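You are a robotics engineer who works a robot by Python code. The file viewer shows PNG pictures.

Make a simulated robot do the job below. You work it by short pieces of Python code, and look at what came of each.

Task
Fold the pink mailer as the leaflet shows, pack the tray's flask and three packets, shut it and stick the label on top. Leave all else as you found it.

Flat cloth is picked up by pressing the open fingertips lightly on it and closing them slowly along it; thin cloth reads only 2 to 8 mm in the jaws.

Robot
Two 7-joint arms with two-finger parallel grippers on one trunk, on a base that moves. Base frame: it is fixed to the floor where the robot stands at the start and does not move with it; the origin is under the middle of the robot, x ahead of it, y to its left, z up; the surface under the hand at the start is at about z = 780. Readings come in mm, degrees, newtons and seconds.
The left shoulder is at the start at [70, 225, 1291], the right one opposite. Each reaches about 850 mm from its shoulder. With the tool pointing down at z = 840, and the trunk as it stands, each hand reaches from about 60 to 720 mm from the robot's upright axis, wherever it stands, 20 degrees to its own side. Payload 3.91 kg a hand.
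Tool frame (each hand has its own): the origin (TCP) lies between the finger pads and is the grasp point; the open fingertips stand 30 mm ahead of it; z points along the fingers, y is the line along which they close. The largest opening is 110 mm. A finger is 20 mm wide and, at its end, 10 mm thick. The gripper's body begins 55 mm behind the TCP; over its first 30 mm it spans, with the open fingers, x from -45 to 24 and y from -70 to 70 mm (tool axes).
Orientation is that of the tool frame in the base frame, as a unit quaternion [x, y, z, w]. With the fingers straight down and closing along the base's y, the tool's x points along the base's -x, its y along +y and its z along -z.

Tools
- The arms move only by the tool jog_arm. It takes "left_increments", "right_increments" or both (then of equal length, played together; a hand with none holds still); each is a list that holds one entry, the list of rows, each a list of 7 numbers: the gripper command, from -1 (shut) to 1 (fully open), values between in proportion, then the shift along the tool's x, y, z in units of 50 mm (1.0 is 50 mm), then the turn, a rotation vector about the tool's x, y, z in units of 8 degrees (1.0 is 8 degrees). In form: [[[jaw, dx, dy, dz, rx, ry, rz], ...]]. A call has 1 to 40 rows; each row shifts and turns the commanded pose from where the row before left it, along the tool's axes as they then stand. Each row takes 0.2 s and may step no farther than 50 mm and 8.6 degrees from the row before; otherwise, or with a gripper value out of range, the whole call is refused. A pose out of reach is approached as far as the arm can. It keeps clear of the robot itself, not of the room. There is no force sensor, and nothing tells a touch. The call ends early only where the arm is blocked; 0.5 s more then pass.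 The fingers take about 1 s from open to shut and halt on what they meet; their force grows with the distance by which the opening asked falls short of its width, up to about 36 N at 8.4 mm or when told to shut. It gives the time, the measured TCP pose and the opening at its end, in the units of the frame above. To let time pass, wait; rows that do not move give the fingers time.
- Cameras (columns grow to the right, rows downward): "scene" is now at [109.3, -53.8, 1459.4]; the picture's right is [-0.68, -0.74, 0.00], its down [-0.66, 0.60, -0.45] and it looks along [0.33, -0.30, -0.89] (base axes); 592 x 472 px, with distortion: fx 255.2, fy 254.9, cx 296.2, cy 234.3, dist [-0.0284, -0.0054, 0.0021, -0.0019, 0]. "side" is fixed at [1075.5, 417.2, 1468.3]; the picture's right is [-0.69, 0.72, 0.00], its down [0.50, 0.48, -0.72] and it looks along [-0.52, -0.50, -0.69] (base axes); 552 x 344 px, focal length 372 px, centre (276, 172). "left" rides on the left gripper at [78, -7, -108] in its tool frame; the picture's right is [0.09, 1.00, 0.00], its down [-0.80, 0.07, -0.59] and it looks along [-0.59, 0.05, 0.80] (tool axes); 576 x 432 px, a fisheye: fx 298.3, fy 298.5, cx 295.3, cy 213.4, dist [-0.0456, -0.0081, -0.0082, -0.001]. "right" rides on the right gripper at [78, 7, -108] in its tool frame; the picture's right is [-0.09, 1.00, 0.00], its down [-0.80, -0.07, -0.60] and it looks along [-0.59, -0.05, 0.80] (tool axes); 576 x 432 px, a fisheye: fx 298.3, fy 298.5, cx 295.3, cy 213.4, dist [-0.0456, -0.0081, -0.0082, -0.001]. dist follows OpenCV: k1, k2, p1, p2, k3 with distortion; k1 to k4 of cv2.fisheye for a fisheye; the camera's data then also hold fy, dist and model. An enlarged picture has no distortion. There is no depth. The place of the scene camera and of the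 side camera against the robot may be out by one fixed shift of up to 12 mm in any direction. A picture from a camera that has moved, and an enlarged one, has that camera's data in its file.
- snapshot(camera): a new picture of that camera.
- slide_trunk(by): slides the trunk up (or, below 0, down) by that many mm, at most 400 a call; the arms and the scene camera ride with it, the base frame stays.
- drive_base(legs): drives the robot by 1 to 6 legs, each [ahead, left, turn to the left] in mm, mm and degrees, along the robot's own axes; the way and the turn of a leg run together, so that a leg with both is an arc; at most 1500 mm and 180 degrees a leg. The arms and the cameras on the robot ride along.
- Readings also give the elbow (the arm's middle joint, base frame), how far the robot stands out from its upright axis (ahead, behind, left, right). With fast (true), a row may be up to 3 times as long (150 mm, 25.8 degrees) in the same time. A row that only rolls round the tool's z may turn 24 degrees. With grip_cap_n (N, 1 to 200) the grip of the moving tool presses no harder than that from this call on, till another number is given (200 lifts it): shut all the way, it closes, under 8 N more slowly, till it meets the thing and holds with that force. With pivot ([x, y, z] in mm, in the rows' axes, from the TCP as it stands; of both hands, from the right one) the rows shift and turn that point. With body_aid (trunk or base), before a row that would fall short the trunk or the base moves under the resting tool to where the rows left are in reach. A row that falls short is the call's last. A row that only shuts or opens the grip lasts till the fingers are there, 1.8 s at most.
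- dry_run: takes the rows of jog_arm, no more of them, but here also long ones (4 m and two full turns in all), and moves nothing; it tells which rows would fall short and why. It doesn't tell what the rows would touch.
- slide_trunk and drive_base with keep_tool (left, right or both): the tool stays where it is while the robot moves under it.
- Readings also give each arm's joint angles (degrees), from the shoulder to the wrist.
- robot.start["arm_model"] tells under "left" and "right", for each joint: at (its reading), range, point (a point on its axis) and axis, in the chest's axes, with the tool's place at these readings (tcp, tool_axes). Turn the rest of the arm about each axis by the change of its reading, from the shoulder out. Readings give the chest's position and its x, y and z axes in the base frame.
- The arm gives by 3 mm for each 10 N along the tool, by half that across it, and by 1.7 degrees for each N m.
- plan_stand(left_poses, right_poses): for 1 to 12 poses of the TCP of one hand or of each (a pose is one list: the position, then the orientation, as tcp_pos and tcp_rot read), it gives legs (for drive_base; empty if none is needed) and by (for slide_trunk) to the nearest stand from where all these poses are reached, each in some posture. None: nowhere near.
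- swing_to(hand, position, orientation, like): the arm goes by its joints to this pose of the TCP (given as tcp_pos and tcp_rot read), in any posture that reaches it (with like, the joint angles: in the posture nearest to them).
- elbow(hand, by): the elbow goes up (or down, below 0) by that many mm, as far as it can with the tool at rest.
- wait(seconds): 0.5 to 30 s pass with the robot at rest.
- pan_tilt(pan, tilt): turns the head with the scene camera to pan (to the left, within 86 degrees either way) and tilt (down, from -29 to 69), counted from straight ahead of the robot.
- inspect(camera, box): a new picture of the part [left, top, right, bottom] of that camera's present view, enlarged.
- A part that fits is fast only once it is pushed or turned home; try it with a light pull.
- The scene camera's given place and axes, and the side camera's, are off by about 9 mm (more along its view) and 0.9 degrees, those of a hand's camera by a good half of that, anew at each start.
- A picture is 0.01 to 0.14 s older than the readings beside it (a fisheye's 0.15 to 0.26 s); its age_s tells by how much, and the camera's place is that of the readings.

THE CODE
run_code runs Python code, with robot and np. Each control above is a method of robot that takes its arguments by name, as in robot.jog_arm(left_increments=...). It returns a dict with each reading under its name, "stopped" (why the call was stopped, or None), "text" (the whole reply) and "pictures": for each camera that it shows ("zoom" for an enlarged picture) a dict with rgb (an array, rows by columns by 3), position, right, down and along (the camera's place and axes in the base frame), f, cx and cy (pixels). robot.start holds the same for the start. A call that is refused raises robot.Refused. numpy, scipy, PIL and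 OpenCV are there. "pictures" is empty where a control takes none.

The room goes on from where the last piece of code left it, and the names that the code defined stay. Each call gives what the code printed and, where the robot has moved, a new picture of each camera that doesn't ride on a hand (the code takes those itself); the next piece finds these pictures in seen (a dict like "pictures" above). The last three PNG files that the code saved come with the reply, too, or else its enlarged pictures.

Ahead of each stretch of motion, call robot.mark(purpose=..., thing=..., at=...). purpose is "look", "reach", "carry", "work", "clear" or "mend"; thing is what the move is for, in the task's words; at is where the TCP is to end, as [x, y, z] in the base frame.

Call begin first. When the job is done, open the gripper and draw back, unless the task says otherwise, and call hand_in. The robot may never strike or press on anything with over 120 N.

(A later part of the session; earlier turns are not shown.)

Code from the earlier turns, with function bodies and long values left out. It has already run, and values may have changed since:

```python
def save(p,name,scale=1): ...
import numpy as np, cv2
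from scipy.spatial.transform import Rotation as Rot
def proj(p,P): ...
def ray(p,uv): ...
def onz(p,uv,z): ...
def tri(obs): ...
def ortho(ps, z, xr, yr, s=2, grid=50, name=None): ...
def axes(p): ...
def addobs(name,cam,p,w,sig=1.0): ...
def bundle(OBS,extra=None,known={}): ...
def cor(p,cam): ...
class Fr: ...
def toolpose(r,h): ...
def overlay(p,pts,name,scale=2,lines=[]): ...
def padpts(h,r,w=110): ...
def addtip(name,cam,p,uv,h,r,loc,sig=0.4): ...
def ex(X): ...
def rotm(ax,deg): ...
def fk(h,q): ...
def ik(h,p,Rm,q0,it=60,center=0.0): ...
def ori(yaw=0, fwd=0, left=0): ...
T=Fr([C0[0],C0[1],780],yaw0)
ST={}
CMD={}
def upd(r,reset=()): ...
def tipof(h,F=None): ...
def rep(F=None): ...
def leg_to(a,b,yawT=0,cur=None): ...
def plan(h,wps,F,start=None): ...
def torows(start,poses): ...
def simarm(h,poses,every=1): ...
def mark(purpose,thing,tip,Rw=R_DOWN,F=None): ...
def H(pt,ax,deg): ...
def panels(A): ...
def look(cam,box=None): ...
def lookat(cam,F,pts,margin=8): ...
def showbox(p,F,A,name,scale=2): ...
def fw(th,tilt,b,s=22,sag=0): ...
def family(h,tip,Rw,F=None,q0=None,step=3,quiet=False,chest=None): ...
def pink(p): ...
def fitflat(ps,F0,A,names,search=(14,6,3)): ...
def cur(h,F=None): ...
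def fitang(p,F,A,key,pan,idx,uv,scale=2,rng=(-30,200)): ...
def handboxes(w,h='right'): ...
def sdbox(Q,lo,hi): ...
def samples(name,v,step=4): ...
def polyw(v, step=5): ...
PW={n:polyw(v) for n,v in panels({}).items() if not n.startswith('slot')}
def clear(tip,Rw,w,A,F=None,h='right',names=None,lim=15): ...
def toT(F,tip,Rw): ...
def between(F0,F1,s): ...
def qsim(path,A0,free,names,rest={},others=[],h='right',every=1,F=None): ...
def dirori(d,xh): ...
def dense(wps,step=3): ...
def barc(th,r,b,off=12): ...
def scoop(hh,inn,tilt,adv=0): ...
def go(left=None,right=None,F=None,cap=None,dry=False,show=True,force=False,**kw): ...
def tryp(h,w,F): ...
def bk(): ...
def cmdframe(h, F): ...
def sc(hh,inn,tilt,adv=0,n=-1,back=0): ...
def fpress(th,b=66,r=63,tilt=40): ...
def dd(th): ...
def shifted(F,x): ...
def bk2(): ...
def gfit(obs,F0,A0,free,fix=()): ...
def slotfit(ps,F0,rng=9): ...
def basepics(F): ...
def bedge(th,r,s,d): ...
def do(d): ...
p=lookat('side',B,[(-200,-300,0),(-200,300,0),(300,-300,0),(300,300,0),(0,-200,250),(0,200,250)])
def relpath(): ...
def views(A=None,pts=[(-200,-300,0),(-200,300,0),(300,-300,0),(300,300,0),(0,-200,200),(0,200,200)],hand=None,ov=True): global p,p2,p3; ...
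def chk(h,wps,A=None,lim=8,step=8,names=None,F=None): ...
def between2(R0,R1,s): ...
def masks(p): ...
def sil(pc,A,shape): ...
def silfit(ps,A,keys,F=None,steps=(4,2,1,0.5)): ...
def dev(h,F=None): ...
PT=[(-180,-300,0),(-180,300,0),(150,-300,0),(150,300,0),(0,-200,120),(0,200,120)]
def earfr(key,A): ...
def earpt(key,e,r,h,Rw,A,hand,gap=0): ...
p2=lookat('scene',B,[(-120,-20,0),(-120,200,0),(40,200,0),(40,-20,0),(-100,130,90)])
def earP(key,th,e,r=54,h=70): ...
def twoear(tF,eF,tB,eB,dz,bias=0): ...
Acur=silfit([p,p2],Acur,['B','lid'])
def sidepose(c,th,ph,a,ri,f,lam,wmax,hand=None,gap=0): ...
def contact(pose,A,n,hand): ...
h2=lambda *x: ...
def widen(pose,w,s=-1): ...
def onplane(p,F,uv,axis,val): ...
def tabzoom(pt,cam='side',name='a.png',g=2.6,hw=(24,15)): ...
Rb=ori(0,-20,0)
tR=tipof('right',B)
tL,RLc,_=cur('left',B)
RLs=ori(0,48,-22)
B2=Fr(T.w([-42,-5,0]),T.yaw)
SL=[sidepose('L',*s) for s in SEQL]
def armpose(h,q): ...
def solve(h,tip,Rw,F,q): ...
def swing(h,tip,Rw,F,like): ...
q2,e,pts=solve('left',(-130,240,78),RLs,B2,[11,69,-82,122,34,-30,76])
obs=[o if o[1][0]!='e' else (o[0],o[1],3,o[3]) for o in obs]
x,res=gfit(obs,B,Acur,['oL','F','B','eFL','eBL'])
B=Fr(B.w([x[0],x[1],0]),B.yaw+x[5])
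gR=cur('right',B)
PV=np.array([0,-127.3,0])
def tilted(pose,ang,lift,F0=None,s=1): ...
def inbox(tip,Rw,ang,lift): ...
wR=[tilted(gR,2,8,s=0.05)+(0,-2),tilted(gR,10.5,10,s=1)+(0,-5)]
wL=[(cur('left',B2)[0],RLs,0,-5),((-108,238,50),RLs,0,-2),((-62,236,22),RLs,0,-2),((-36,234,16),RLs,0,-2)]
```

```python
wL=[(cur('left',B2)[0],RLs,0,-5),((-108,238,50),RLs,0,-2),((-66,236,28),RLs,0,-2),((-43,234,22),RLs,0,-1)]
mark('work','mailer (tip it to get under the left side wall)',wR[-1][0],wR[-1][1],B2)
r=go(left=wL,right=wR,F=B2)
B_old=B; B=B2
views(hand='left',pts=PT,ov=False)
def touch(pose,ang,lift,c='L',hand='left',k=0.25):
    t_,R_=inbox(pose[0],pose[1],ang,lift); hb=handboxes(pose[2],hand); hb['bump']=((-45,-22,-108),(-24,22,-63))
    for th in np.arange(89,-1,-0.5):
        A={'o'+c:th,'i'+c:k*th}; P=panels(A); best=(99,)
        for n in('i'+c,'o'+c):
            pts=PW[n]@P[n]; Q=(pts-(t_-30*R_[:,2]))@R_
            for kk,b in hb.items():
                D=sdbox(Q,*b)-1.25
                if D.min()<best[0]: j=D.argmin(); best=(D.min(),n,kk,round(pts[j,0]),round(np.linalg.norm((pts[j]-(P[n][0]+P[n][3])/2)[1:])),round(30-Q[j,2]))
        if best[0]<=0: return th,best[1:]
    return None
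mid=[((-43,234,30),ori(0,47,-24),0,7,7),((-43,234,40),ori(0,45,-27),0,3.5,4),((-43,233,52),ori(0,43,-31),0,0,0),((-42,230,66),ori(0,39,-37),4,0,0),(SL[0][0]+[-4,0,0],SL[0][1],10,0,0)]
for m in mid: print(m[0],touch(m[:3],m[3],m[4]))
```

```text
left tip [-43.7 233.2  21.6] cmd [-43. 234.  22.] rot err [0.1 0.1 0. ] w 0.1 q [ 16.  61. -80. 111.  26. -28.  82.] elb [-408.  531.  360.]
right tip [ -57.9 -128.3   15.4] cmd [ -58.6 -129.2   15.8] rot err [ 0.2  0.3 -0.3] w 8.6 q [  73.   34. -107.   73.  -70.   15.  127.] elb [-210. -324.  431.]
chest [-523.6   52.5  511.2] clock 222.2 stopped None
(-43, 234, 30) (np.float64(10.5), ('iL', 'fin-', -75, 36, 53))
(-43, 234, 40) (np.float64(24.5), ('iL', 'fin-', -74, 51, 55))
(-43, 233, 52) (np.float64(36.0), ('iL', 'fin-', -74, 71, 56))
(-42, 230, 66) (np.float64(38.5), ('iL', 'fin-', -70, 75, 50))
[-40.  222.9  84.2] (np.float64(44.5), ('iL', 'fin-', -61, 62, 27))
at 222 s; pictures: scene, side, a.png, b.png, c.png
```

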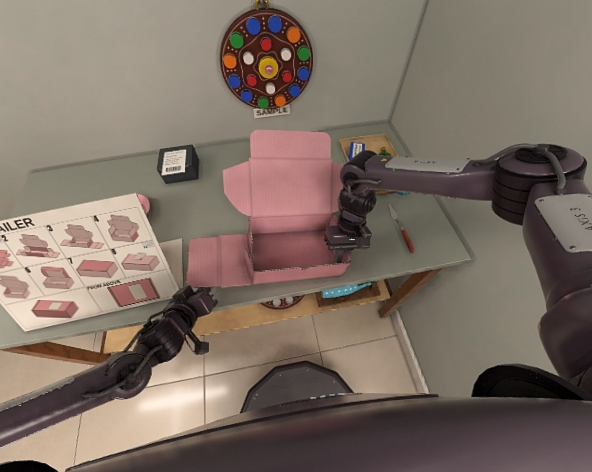

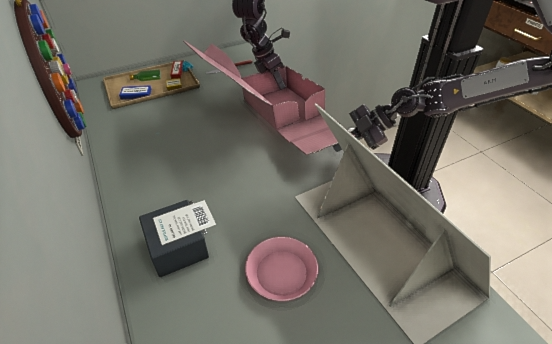

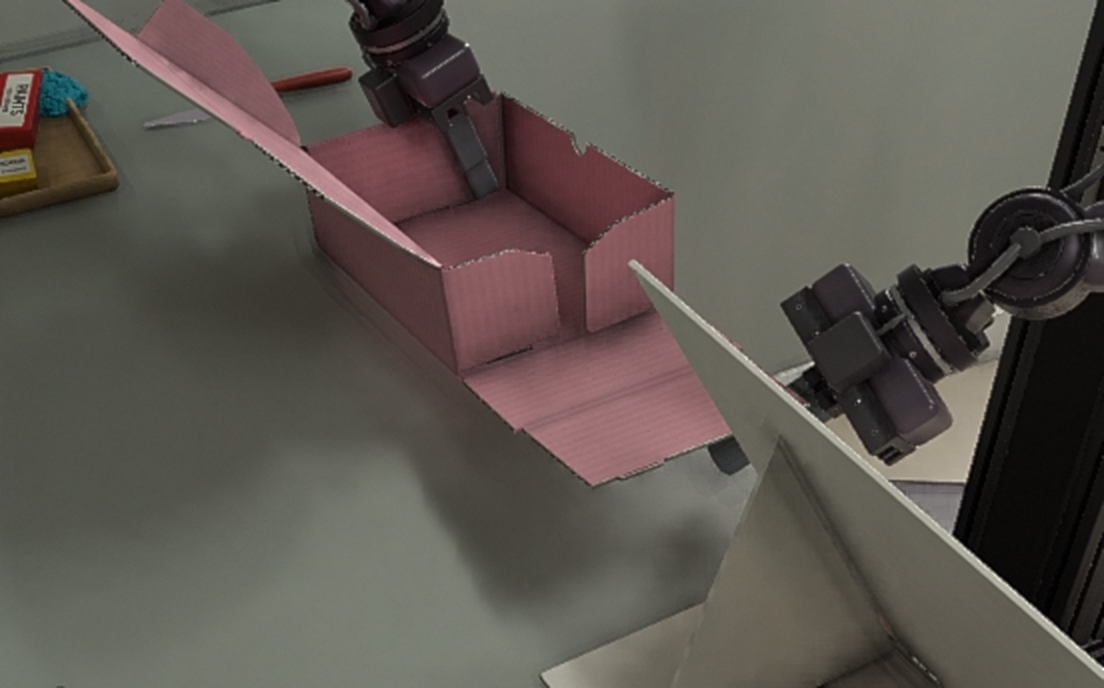

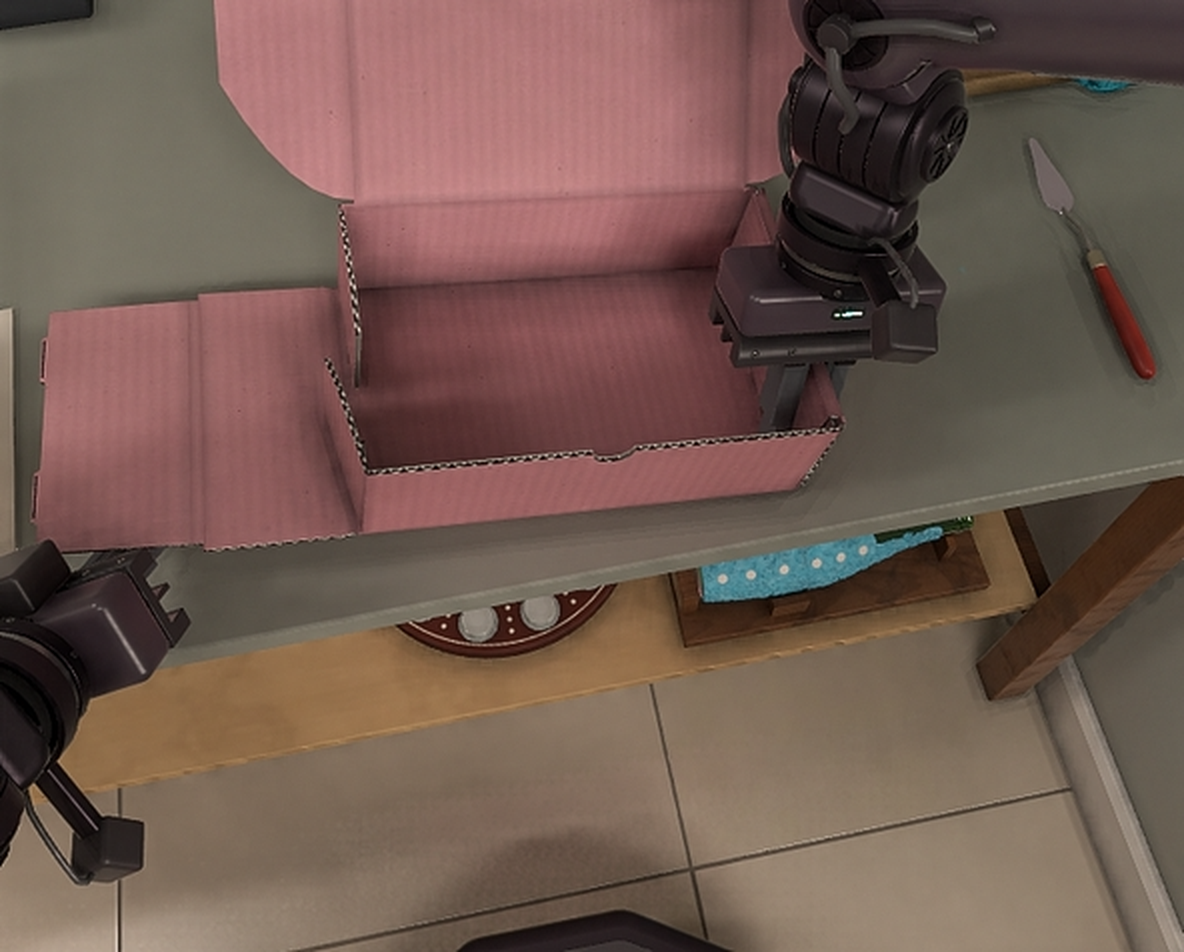

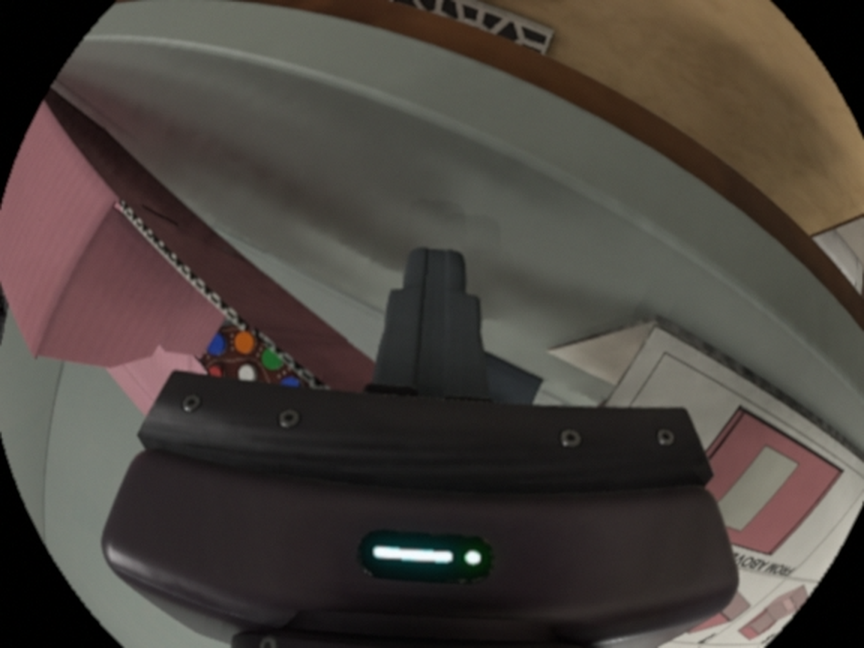

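```python
mid=[((-43,232,27),ori(0,47,-24),0,7,7),((-43,224,33),ori(0,45,-28),0,3.5,4),((-43,213,42),ori(0,42,-33),0,0,0),((-42,209,60),ori(0,38,-39),4,0,0),((-42,206,82),ori(0,33,-43),12,0,0)]
for m in mid: print(m[0],touch(m[:3],m[3],m[4]))
SEQL=[(58,19,-42,43,28,45,24),(69,28,-42,48,23,46,42),(80,43,-43,51,18,47,60),(88,60,-44,52,14,47,74),(90,79,-45,52,11,45,80),(90,96,-46,52,9,41,90),(90,112,-46,52,7,34,90),(90,128,-46,52,6,27,90),(90,143,-46,52,5,19,90),(90,157,-46,52,4,12,90),(90,168,-46,52,4,6,90)]
SL=[sidepose('L',*s) for s in SEQL]
SL[3]=widen(SL[3],72,1); SL[4]=widen(SL[4],77,1)
for s,w_ in zip(SEQL,SL):
    A2=dict(Acur); A2.update(oL=s[0],iL=s[1]); print(s[:2],w_[0].round(1),w_[2],contact(w_,A2,'iL','left'),clear(*w_,A2,B,'left',['F','B','lid','wL','base'],15))
```

```text
(-43, 232, 27) (np.float64(10.0), ('iL', 'fin-', -75, 34, 54))
(-43, 224, 33) (np.float64(24.5), ('iL', 'fin-', -75, 40, 56))
(-43, 213, 42) (np.float64(38.0), ('iL', 'fin-', -74, 54, 59))
(-42, 209, 60) (np.float64(43.0), ('iL', 'fin-', -66, 31, 28))
(-42, 206, 82) (np.float64(50.5), ('iL', 'tip-', -49, 27, 0))
(58, 19) [-42.  198.3 101. ] 24.0 (-49, 42) {}
(69, 28) [-42.  173.  109.5] 42.0 (-48, 51) {}
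(80, 43) [-43.  138.4 103.6] 60.0 (-53, 55) {}
(88, 60) [-44.  111.8  85.4] 72 (-53, 49) {}
(90, 79) [-45.  102.6  67.8] 77 (-53, 49) {}
(90, 96) [-46.  100.2  55.4] 73.0 (-53, 49) {}
(90, 112) [-46.  100.9  47. ] 63.5 (-49, 49) {}
(90, 128) [-46.  103.3  39.8] 52.0 (-53, 51) {}
(90, 143) [-46.  107.6  34.4] 40.5 (-53, 51) {}
(90, 157) [-46.  112.6  30.3] 28.5 (-48, 51) {}
(90, 168) [-46.  117.3  28. ] 19.0 (-48, 51) {}
at 222 s; pictures: none, as the robot has not moved
```

```python
gR2=(np.array([-55.6,-125.4,8.2]),rotm([0,1,0],-1.5)@Rb)
wR=[tilted(gR2,7,7)+(0,-2),tilted(gR2,3.5,4)+(0,-2),tilted(gR2,0,-1)+(0,-2),tilted(gR2,-0.7,-8)+(0,-2)]
oL_=np.array([0,0,0.])
wL=[((-43,232,27),ori(0,47,-24),0,-2),((-43,224,33),ori(0,45,-28),0,-2),((-43,214,43),ori(0,42,-33),0,-2),((-42,213,65),ori(0,38,-39),4,-2),((-42,209,87),ori(0,33,-43),12,-2)]+[SL[0]+(-2,)]
mark('work','mailer left side wall',wL[-1][0],wL[-1][1],B)
r=go(left=wL,right=wR,F=B)
Acur.update(oL=58,iL=19)
PL=[(-130,300,0),(-130,-150,0),(110,300,0),(110,-150,0),(0,200,170),(0,-150,120)]
views(hand='left',pts=PL)
```

```text
left tip [-43.5 198.3 100.5] cmd [-42.  198.3 101. ] rot err [-0.2 -0.1  0.1] w 23.9 q [ 28.  72. -69. 116. -12.  -4. 118.] elb [-404.  556.  421.]
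right tip [ -51.9 -124.     7.8] cmd [ -55.6 -125.3    0.2] rot err [ 0.8 -0.7 -0.3] w 8.6 q [  76.   27. -112.   72.  -71.   10.  136.] elb [-192. -286.  439.]
chest [-524.7   55.2  511.7] clock 225.0 stopped None
at 225 s; pictures: scene, side, a.png, b.png, c.png
```

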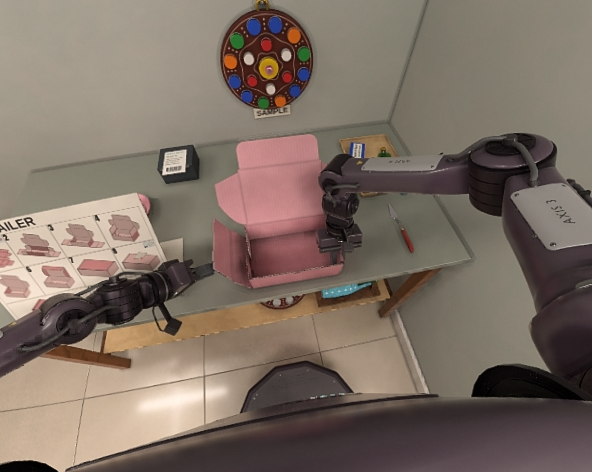

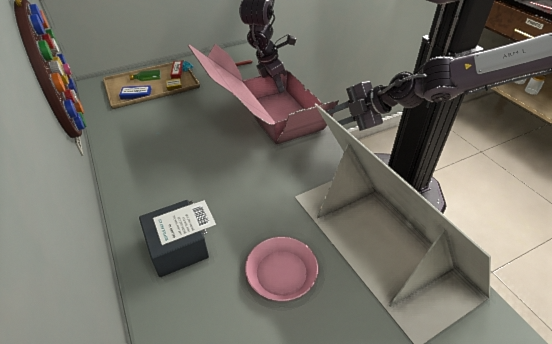

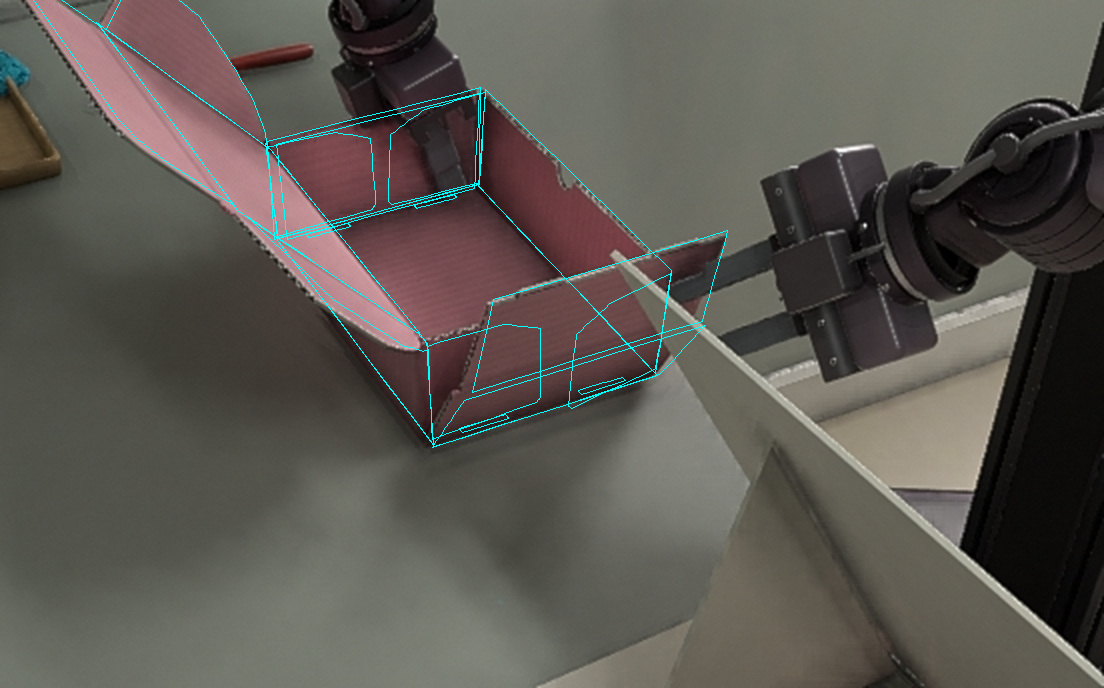

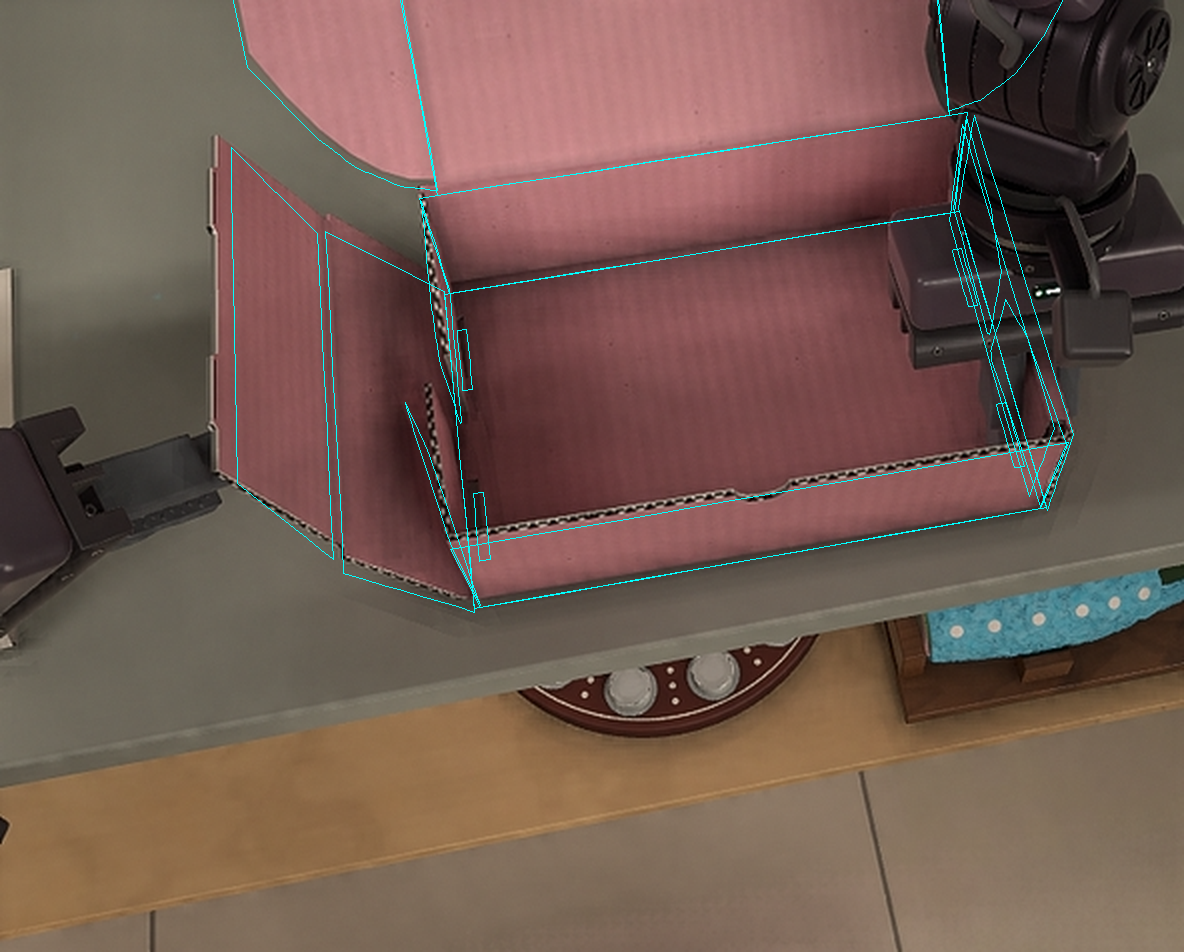

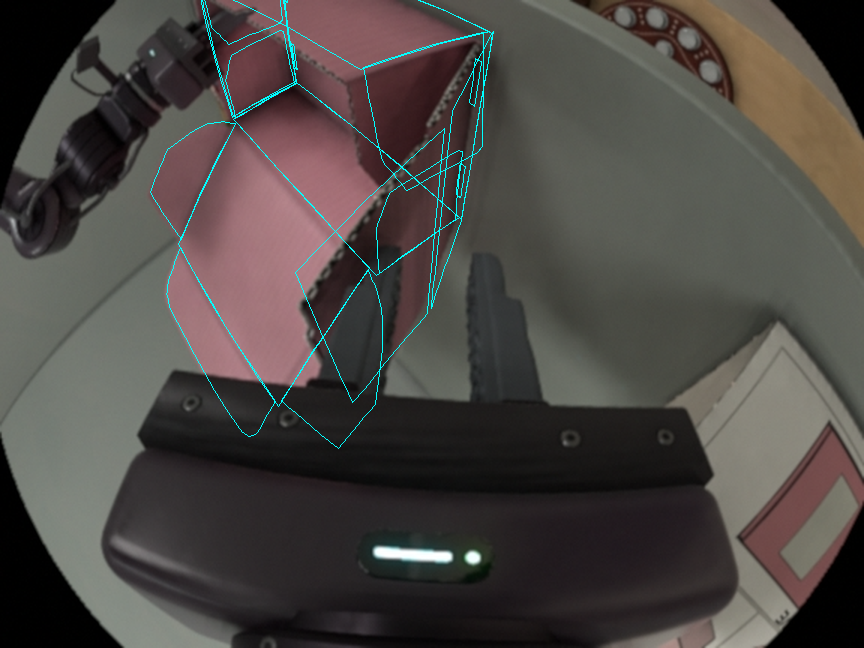

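```python
obs=[(p2,'F',2,h2(450,539)),(p2,'F',1,h2(1066,433)),(p2,'F',3,h2(472,599)),(p2,'F',0,h2(1043,502)),(p2,'B',2,h2(421,188)),(p2,'iL',2,h2(216,136)),(p2,'iL',1,h2(215,472)),(p2,'oL',2,h2(326,215)),(p2,'oL',1,h2(343,559)),
     (p,'iL',2,h2(491,302)),(p,'iL',1,h2(724,235)),(p,'B',3,h2(431,444)),(p,'B',2,h2(424,343)),(p,'F',1,h2(486,96)),(p,'B',1,h2(266,147)),(p,'F',2,h2(669,271))]
x,res=gfit(obs,B,Acur,['oL','iL','F','B']); print(x.round(1),res.round(1))
B=Fr(B.w([x[0],x[1],0]),B.yaw+x[5]); Acur.update(eFL=86,eBL=91)
w1=[(SL[i][0],SL[i][1],SL[i][2],-2) for i in(1,2,3,4,5)]
mark('work','mailer left inner wall',w1[-1][0],w1[-1][1],B)
r=go(left=w1,F=B)
Acur.update(oL=90,iL=94)
views(hand='left',pts=PL); pz2=look('left',(100,60,430,330)); save(pz2,'c.png',2)
```

```text
[ 3.1  2.   0.2  1.   0.2 -0.4 59.9 10.7 86.7 88.6] [1.5 2.9 0.5 4.7 1.9 0.4 0.9 1.4 0.2 0.8 1.8 1.6 1.1 2.8 0.8 1. ]
left tip [-46.9 100.9  55.4] cmd [-46.  100.2  55.4] rot err [-0.1 -0.1 -0. ] w 73.6 q [ 41.  49. -73. 100. -39.  -4. 122.] elb [-316.  492.  358.]
right tip [ -54.1 -126.4    7.7] cmd [ -57.9 -127.6    0.2] rot err [ 0.3 -0.7  0. ] w 8.6 q [  76.   27. -112.   72.  -72.    9.  136.] elb [-191. -290.  440.]
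chest [-525.    53.6  510.9] clock 227.7 stopped None
at 228 s; pictures: scene, side, a.png, b.png, c.png
```

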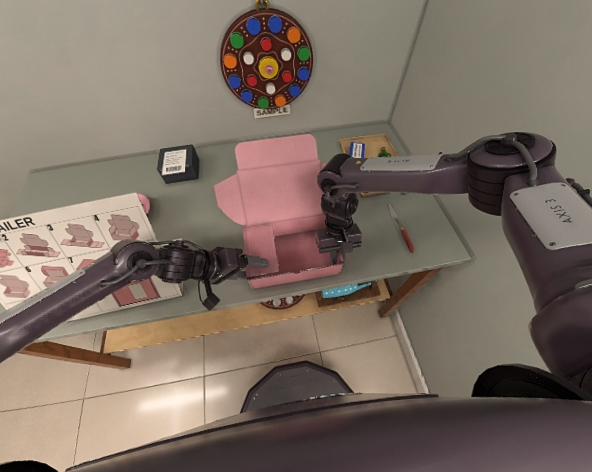

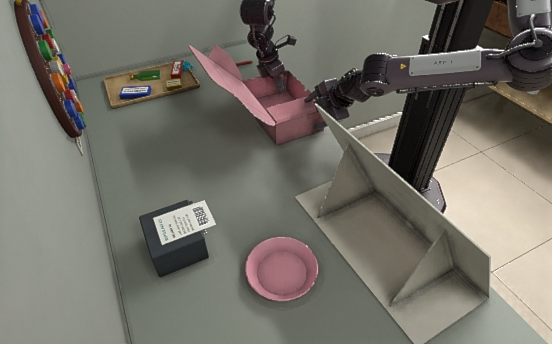

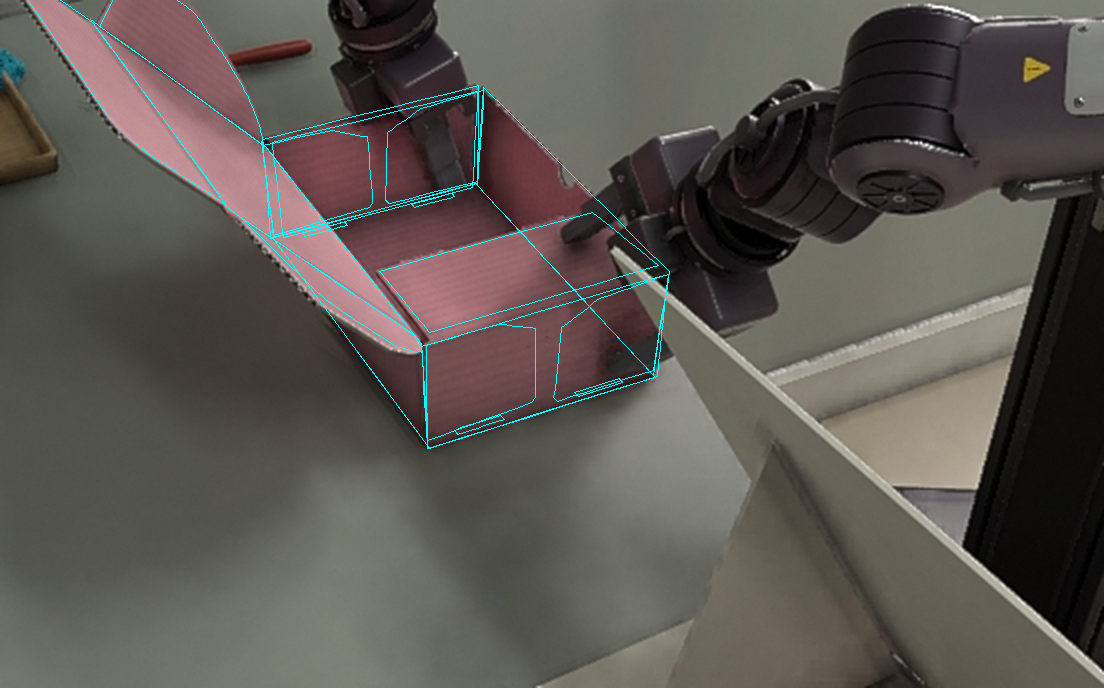

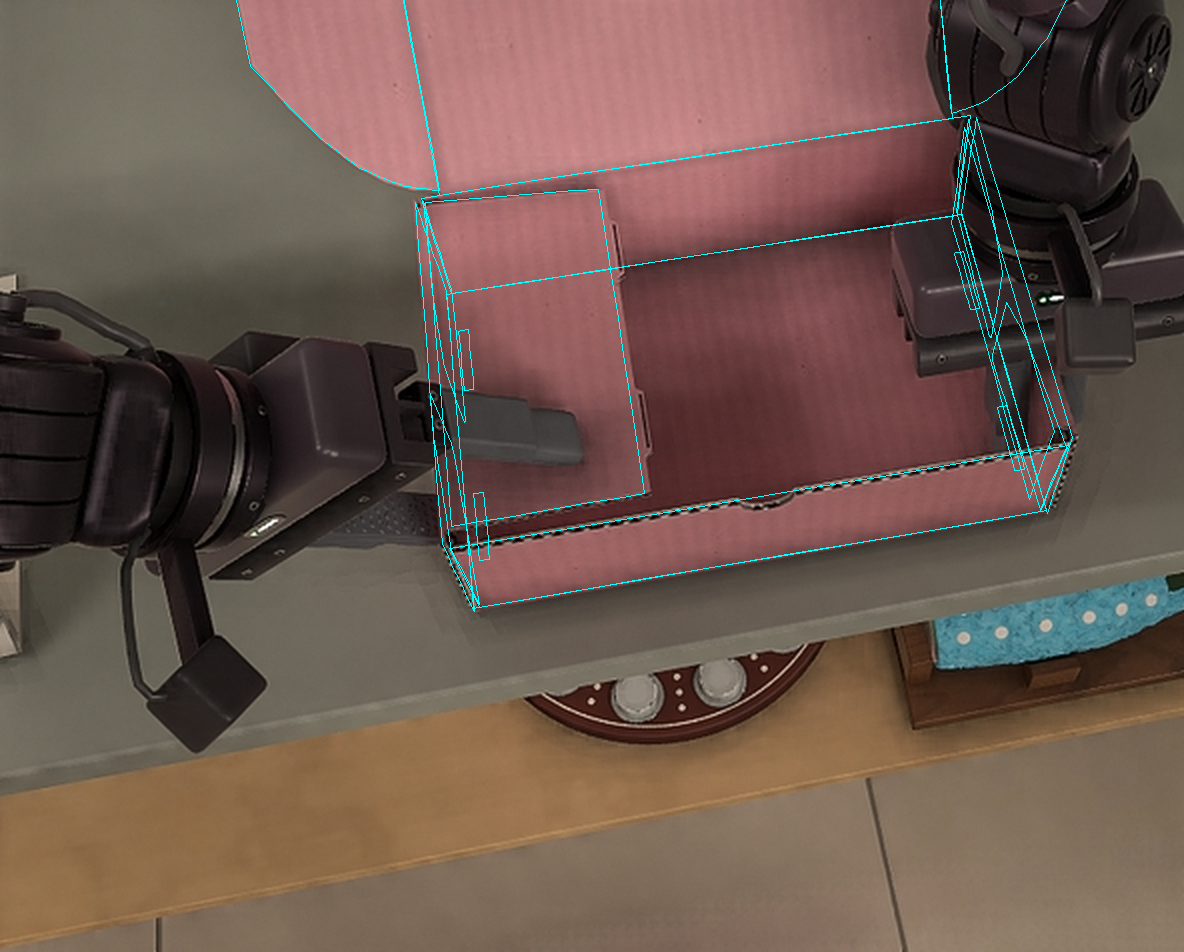

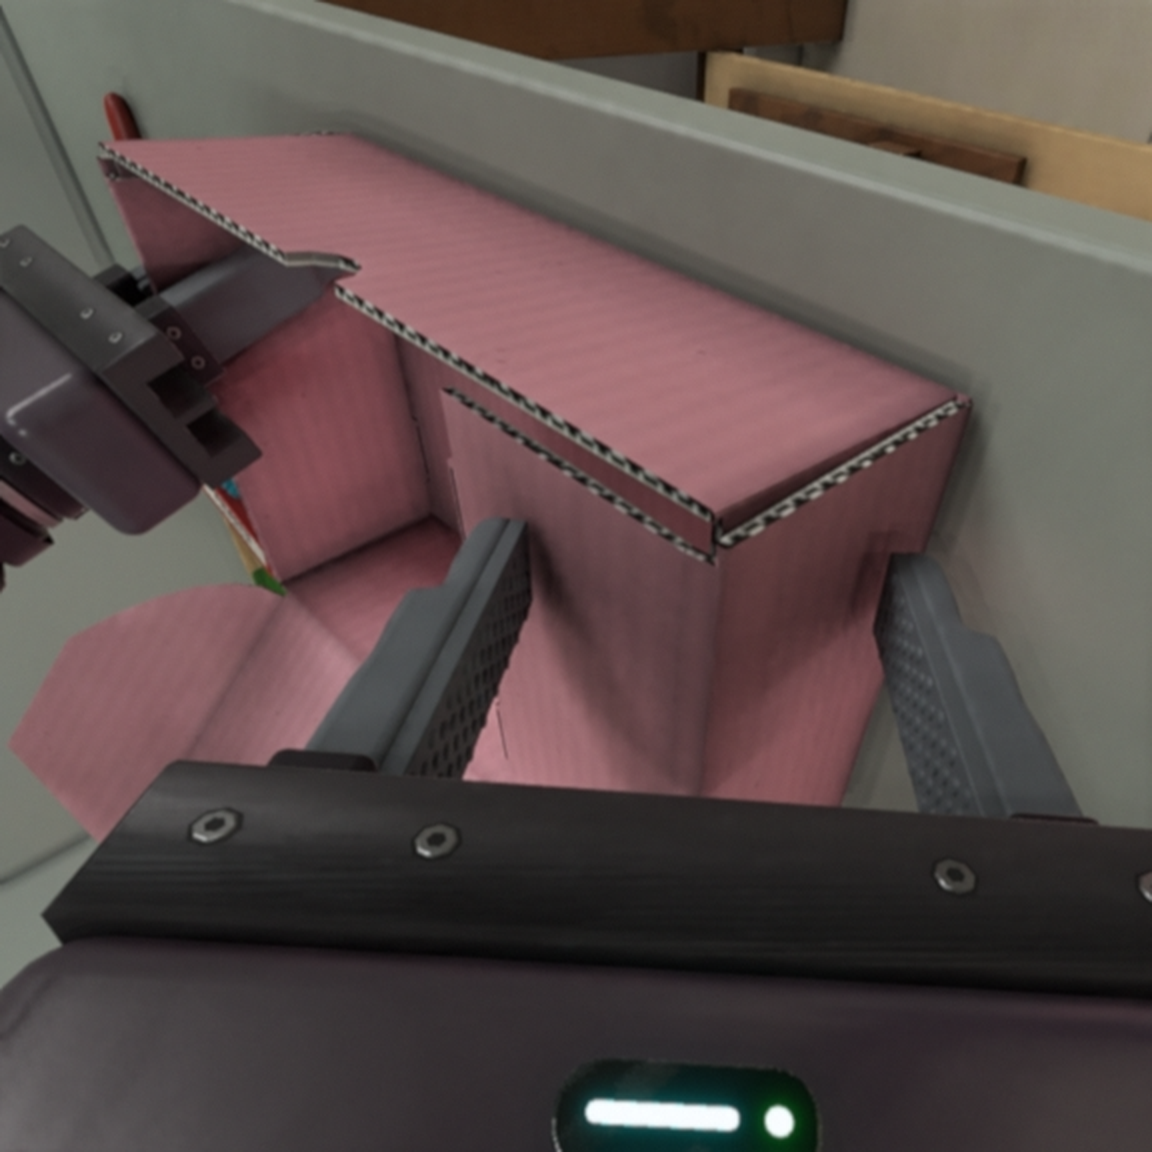

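```python
SEQ2=[(90,112,-47,53,3,34,90),(90,128,-48,54,-3,27,90),(90,143,-49,55,-9,19,90),(90,157,-51,56,-15,12,90),(90,168,-53,57,-19,6,90)]
S2=[sidepose('L',*s) for s in SEQ2]
for s,w_ in zip(SEQ2,S2):
    A2=dict(Acur); A2.update(oL=s[0],iL=s[1]); print(s[:2],w_[0].round(1),w_[2],contact(w_,A2,'iL','left'),clear(*w_,A2,B,'left',['F','B','lid','wL','base'],15))
fin=[((-54,121.2,22),ori(0,-20,-2.5),12,-1),((-55,122.8,19),Rb,0,-2)]
_=go(left=[w_+(-2,) for w_ in S2]+fin+[((-57,122.8,-3),Rb,0,-3)],F=B,dry=True)
for ii in([0,1],[2,3,4]):
    r=go(left=[S2[i]+(-2,) for i in ii],F=B,show=False); i=ii[-1]
    print(SEQ2[i][:2],tipof('left',B),dev('left'),ST['left_grip_width'],S2[i][2],'| R',tipof('right',B))
    if np.linalg.norm(dev('left'))>6: break
Acur.update(iL=SEQ2[i][1])
views(hand='left',pts=PL); pz2=look('left',(150,20,430,300)); save(pz2,'c.png',2)
```

```text
(90, 112) [-47.  100.3  46.6] 64.5 (-57, 51) {}
(90, 128) [-48.  103.1  37.6] 54.5 (-44, 51) {}
(90, 143) [-49.  106.8  31.8] 43.0 (-40, 55) {}
(90, 157) [-51.  111.8  26.5] 30.5 (-48, 55) {}
(90, 168) [-53.  116.7  23.2] 21.0 (-44, 60) {}
16 rows; every row is in reach
left max ik err 0.0 end q [  70.    8. -106.   55.  -77.    9.  138.] elb [-179.  302.  403.]
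(90, 128) [-48.2 102.8  38. ] [-0.2 -0.3  0.4] 55.0 54.5 | R [ -53.9 -126.5    7.7]
(90, 168) [-51.4 111.6  27.9] [ 1.6 -5.1  4.7] 24.6 21.0 | R [ -53.8 -126.7    7.7]
at 231 s; pictures: scene, side, a.png, b.png, c.png
```

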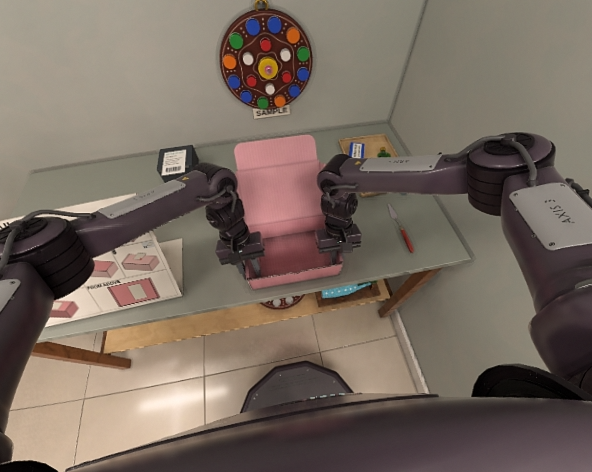

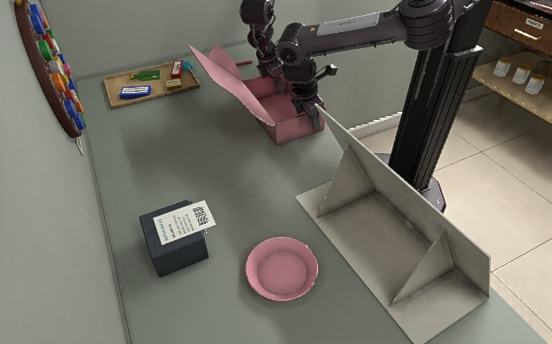

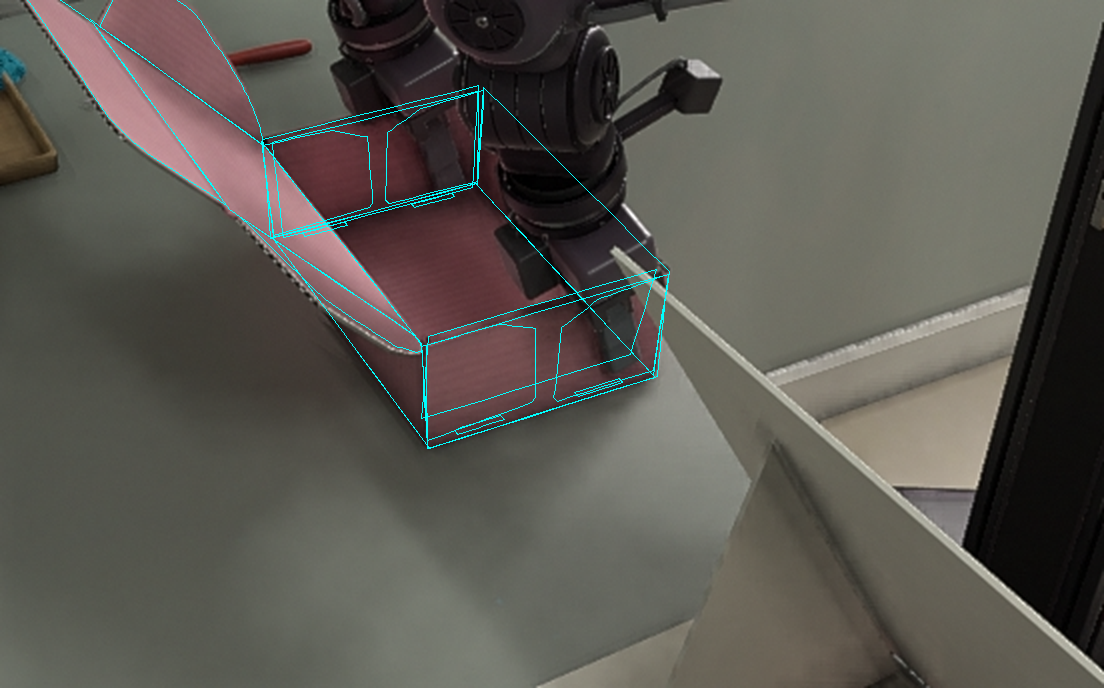

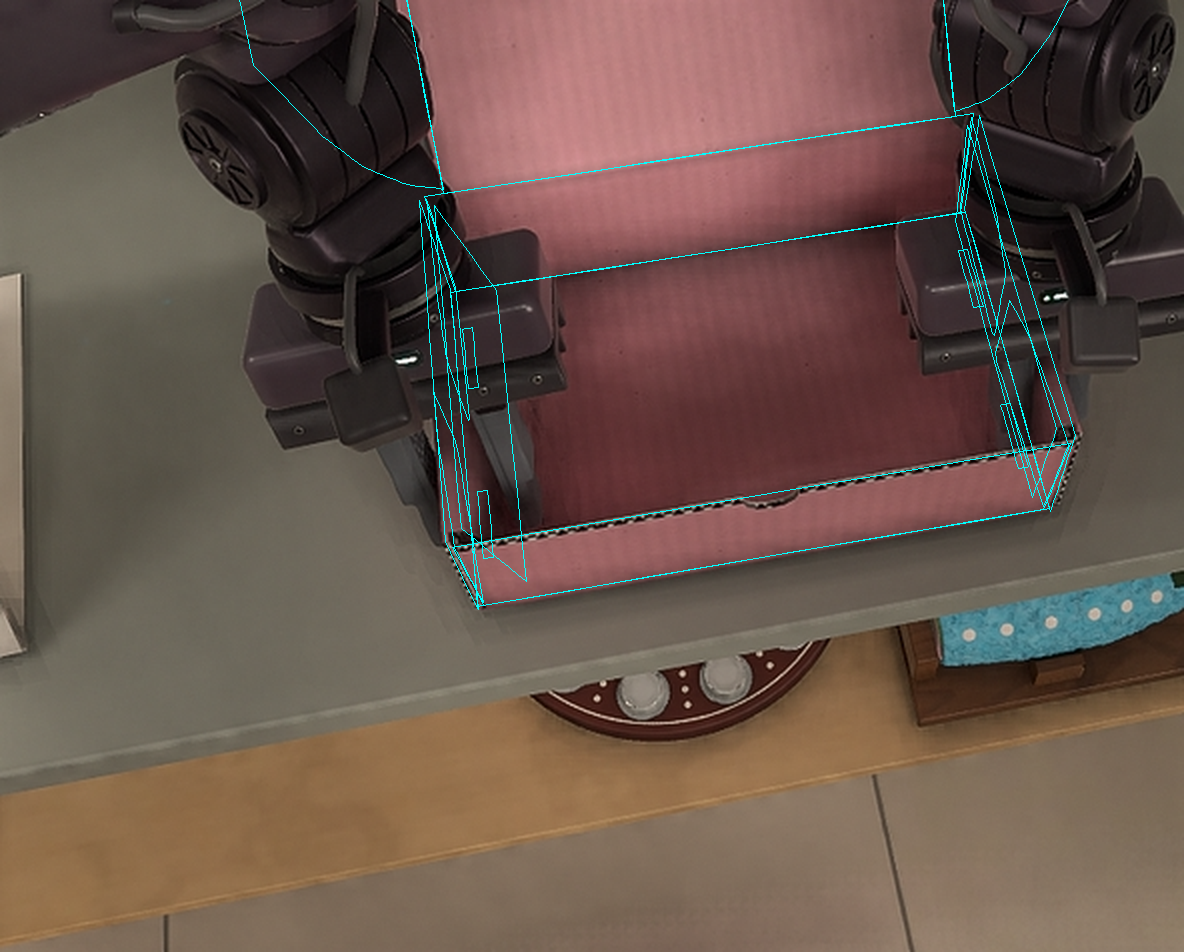

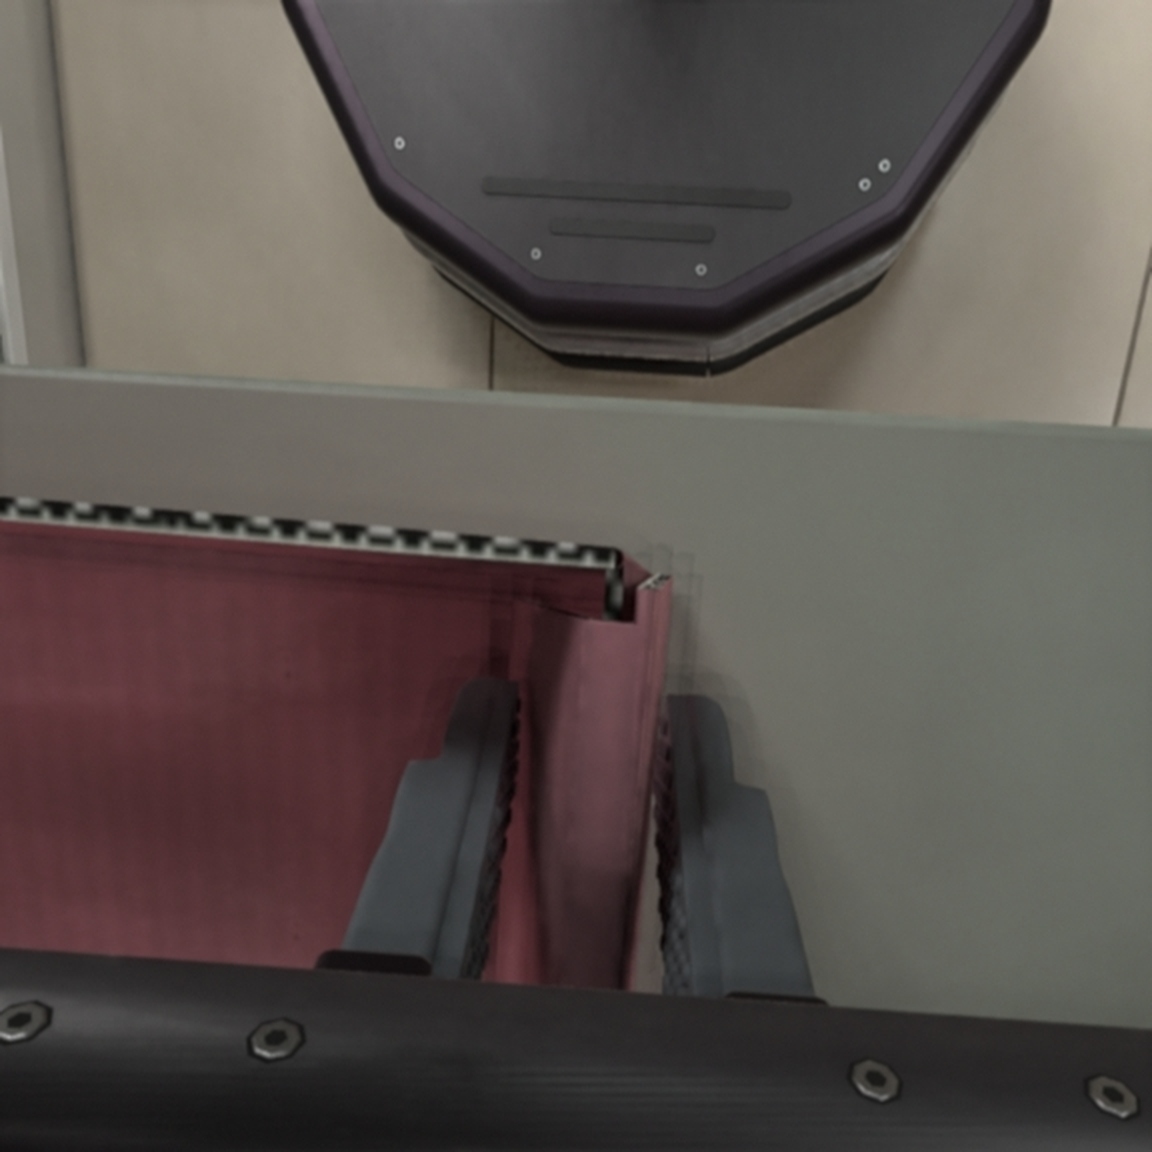

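```python
r=go(left=[((-53,116,32),S2[-1][1],20,-2)],F=B,show=False); print(tipof('left',B),dev('left'),ST['left_grip_width'])
if abs(dev('left')[1])<3.5:
    r=go(left=[((-54,120.5,31.5),ori(0,-20,-2.5),12,-2),((-54,122.8,31),Rb,0,-2),((-54,122.8,31),Rb,0,-1)],F=B,cap=14,show=False); print(tipof('left',B),dev('left'),ST['left_grip_width'])
pz2=look('left',(240,100,360,220)); save(pz2,'c.png',1.5)
```

```text
[-51.9 114.4  31.8] [ 1.1 -1.6 -0.2] 23.3
[-53.5 118.3  31.8] [ 0.5 -4.5  0.8] 19.1
at 234 s; pictures: scene, side, c.png
```

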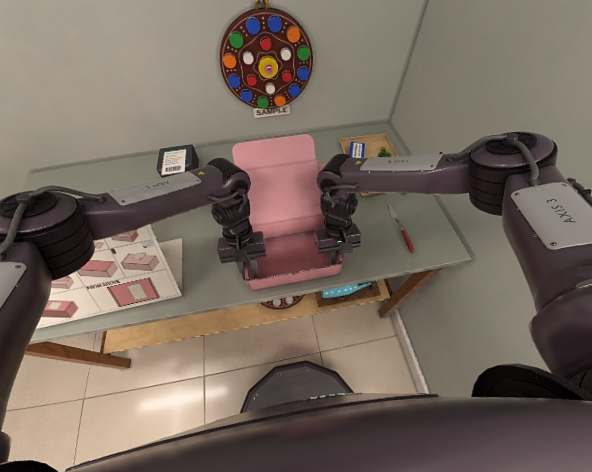

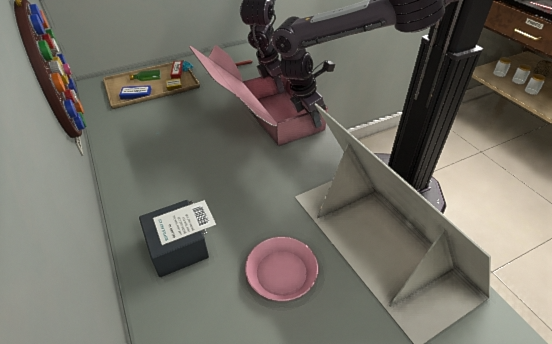

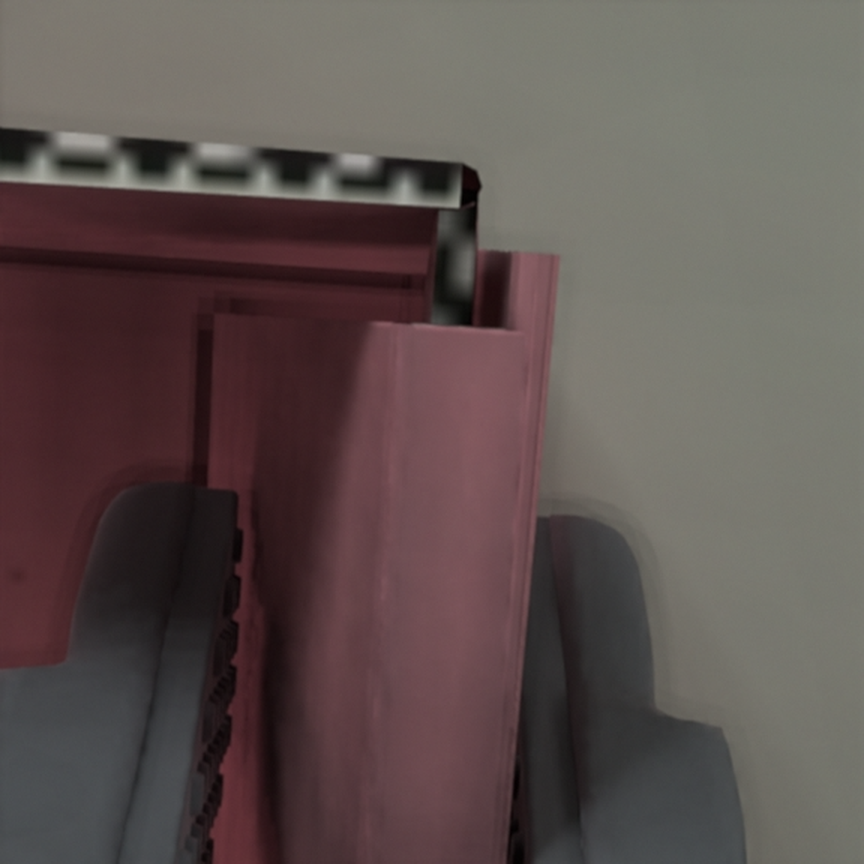

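```python
r=go(left=[((-54,122.8,34),Rb,0,-3)],F=B,cap=24,show=False); print(tipof('left',B),dev('left'),ST['left_grip_width'])
pz2=look('left',(240,100,360,220)); save(pz2,'c.png',1.5)
```

```text
[-53.  122.1  33. ] [ 1.  -0.7 -1. ] 9.0
at 236 s; pictures: scene, side, c.png
```

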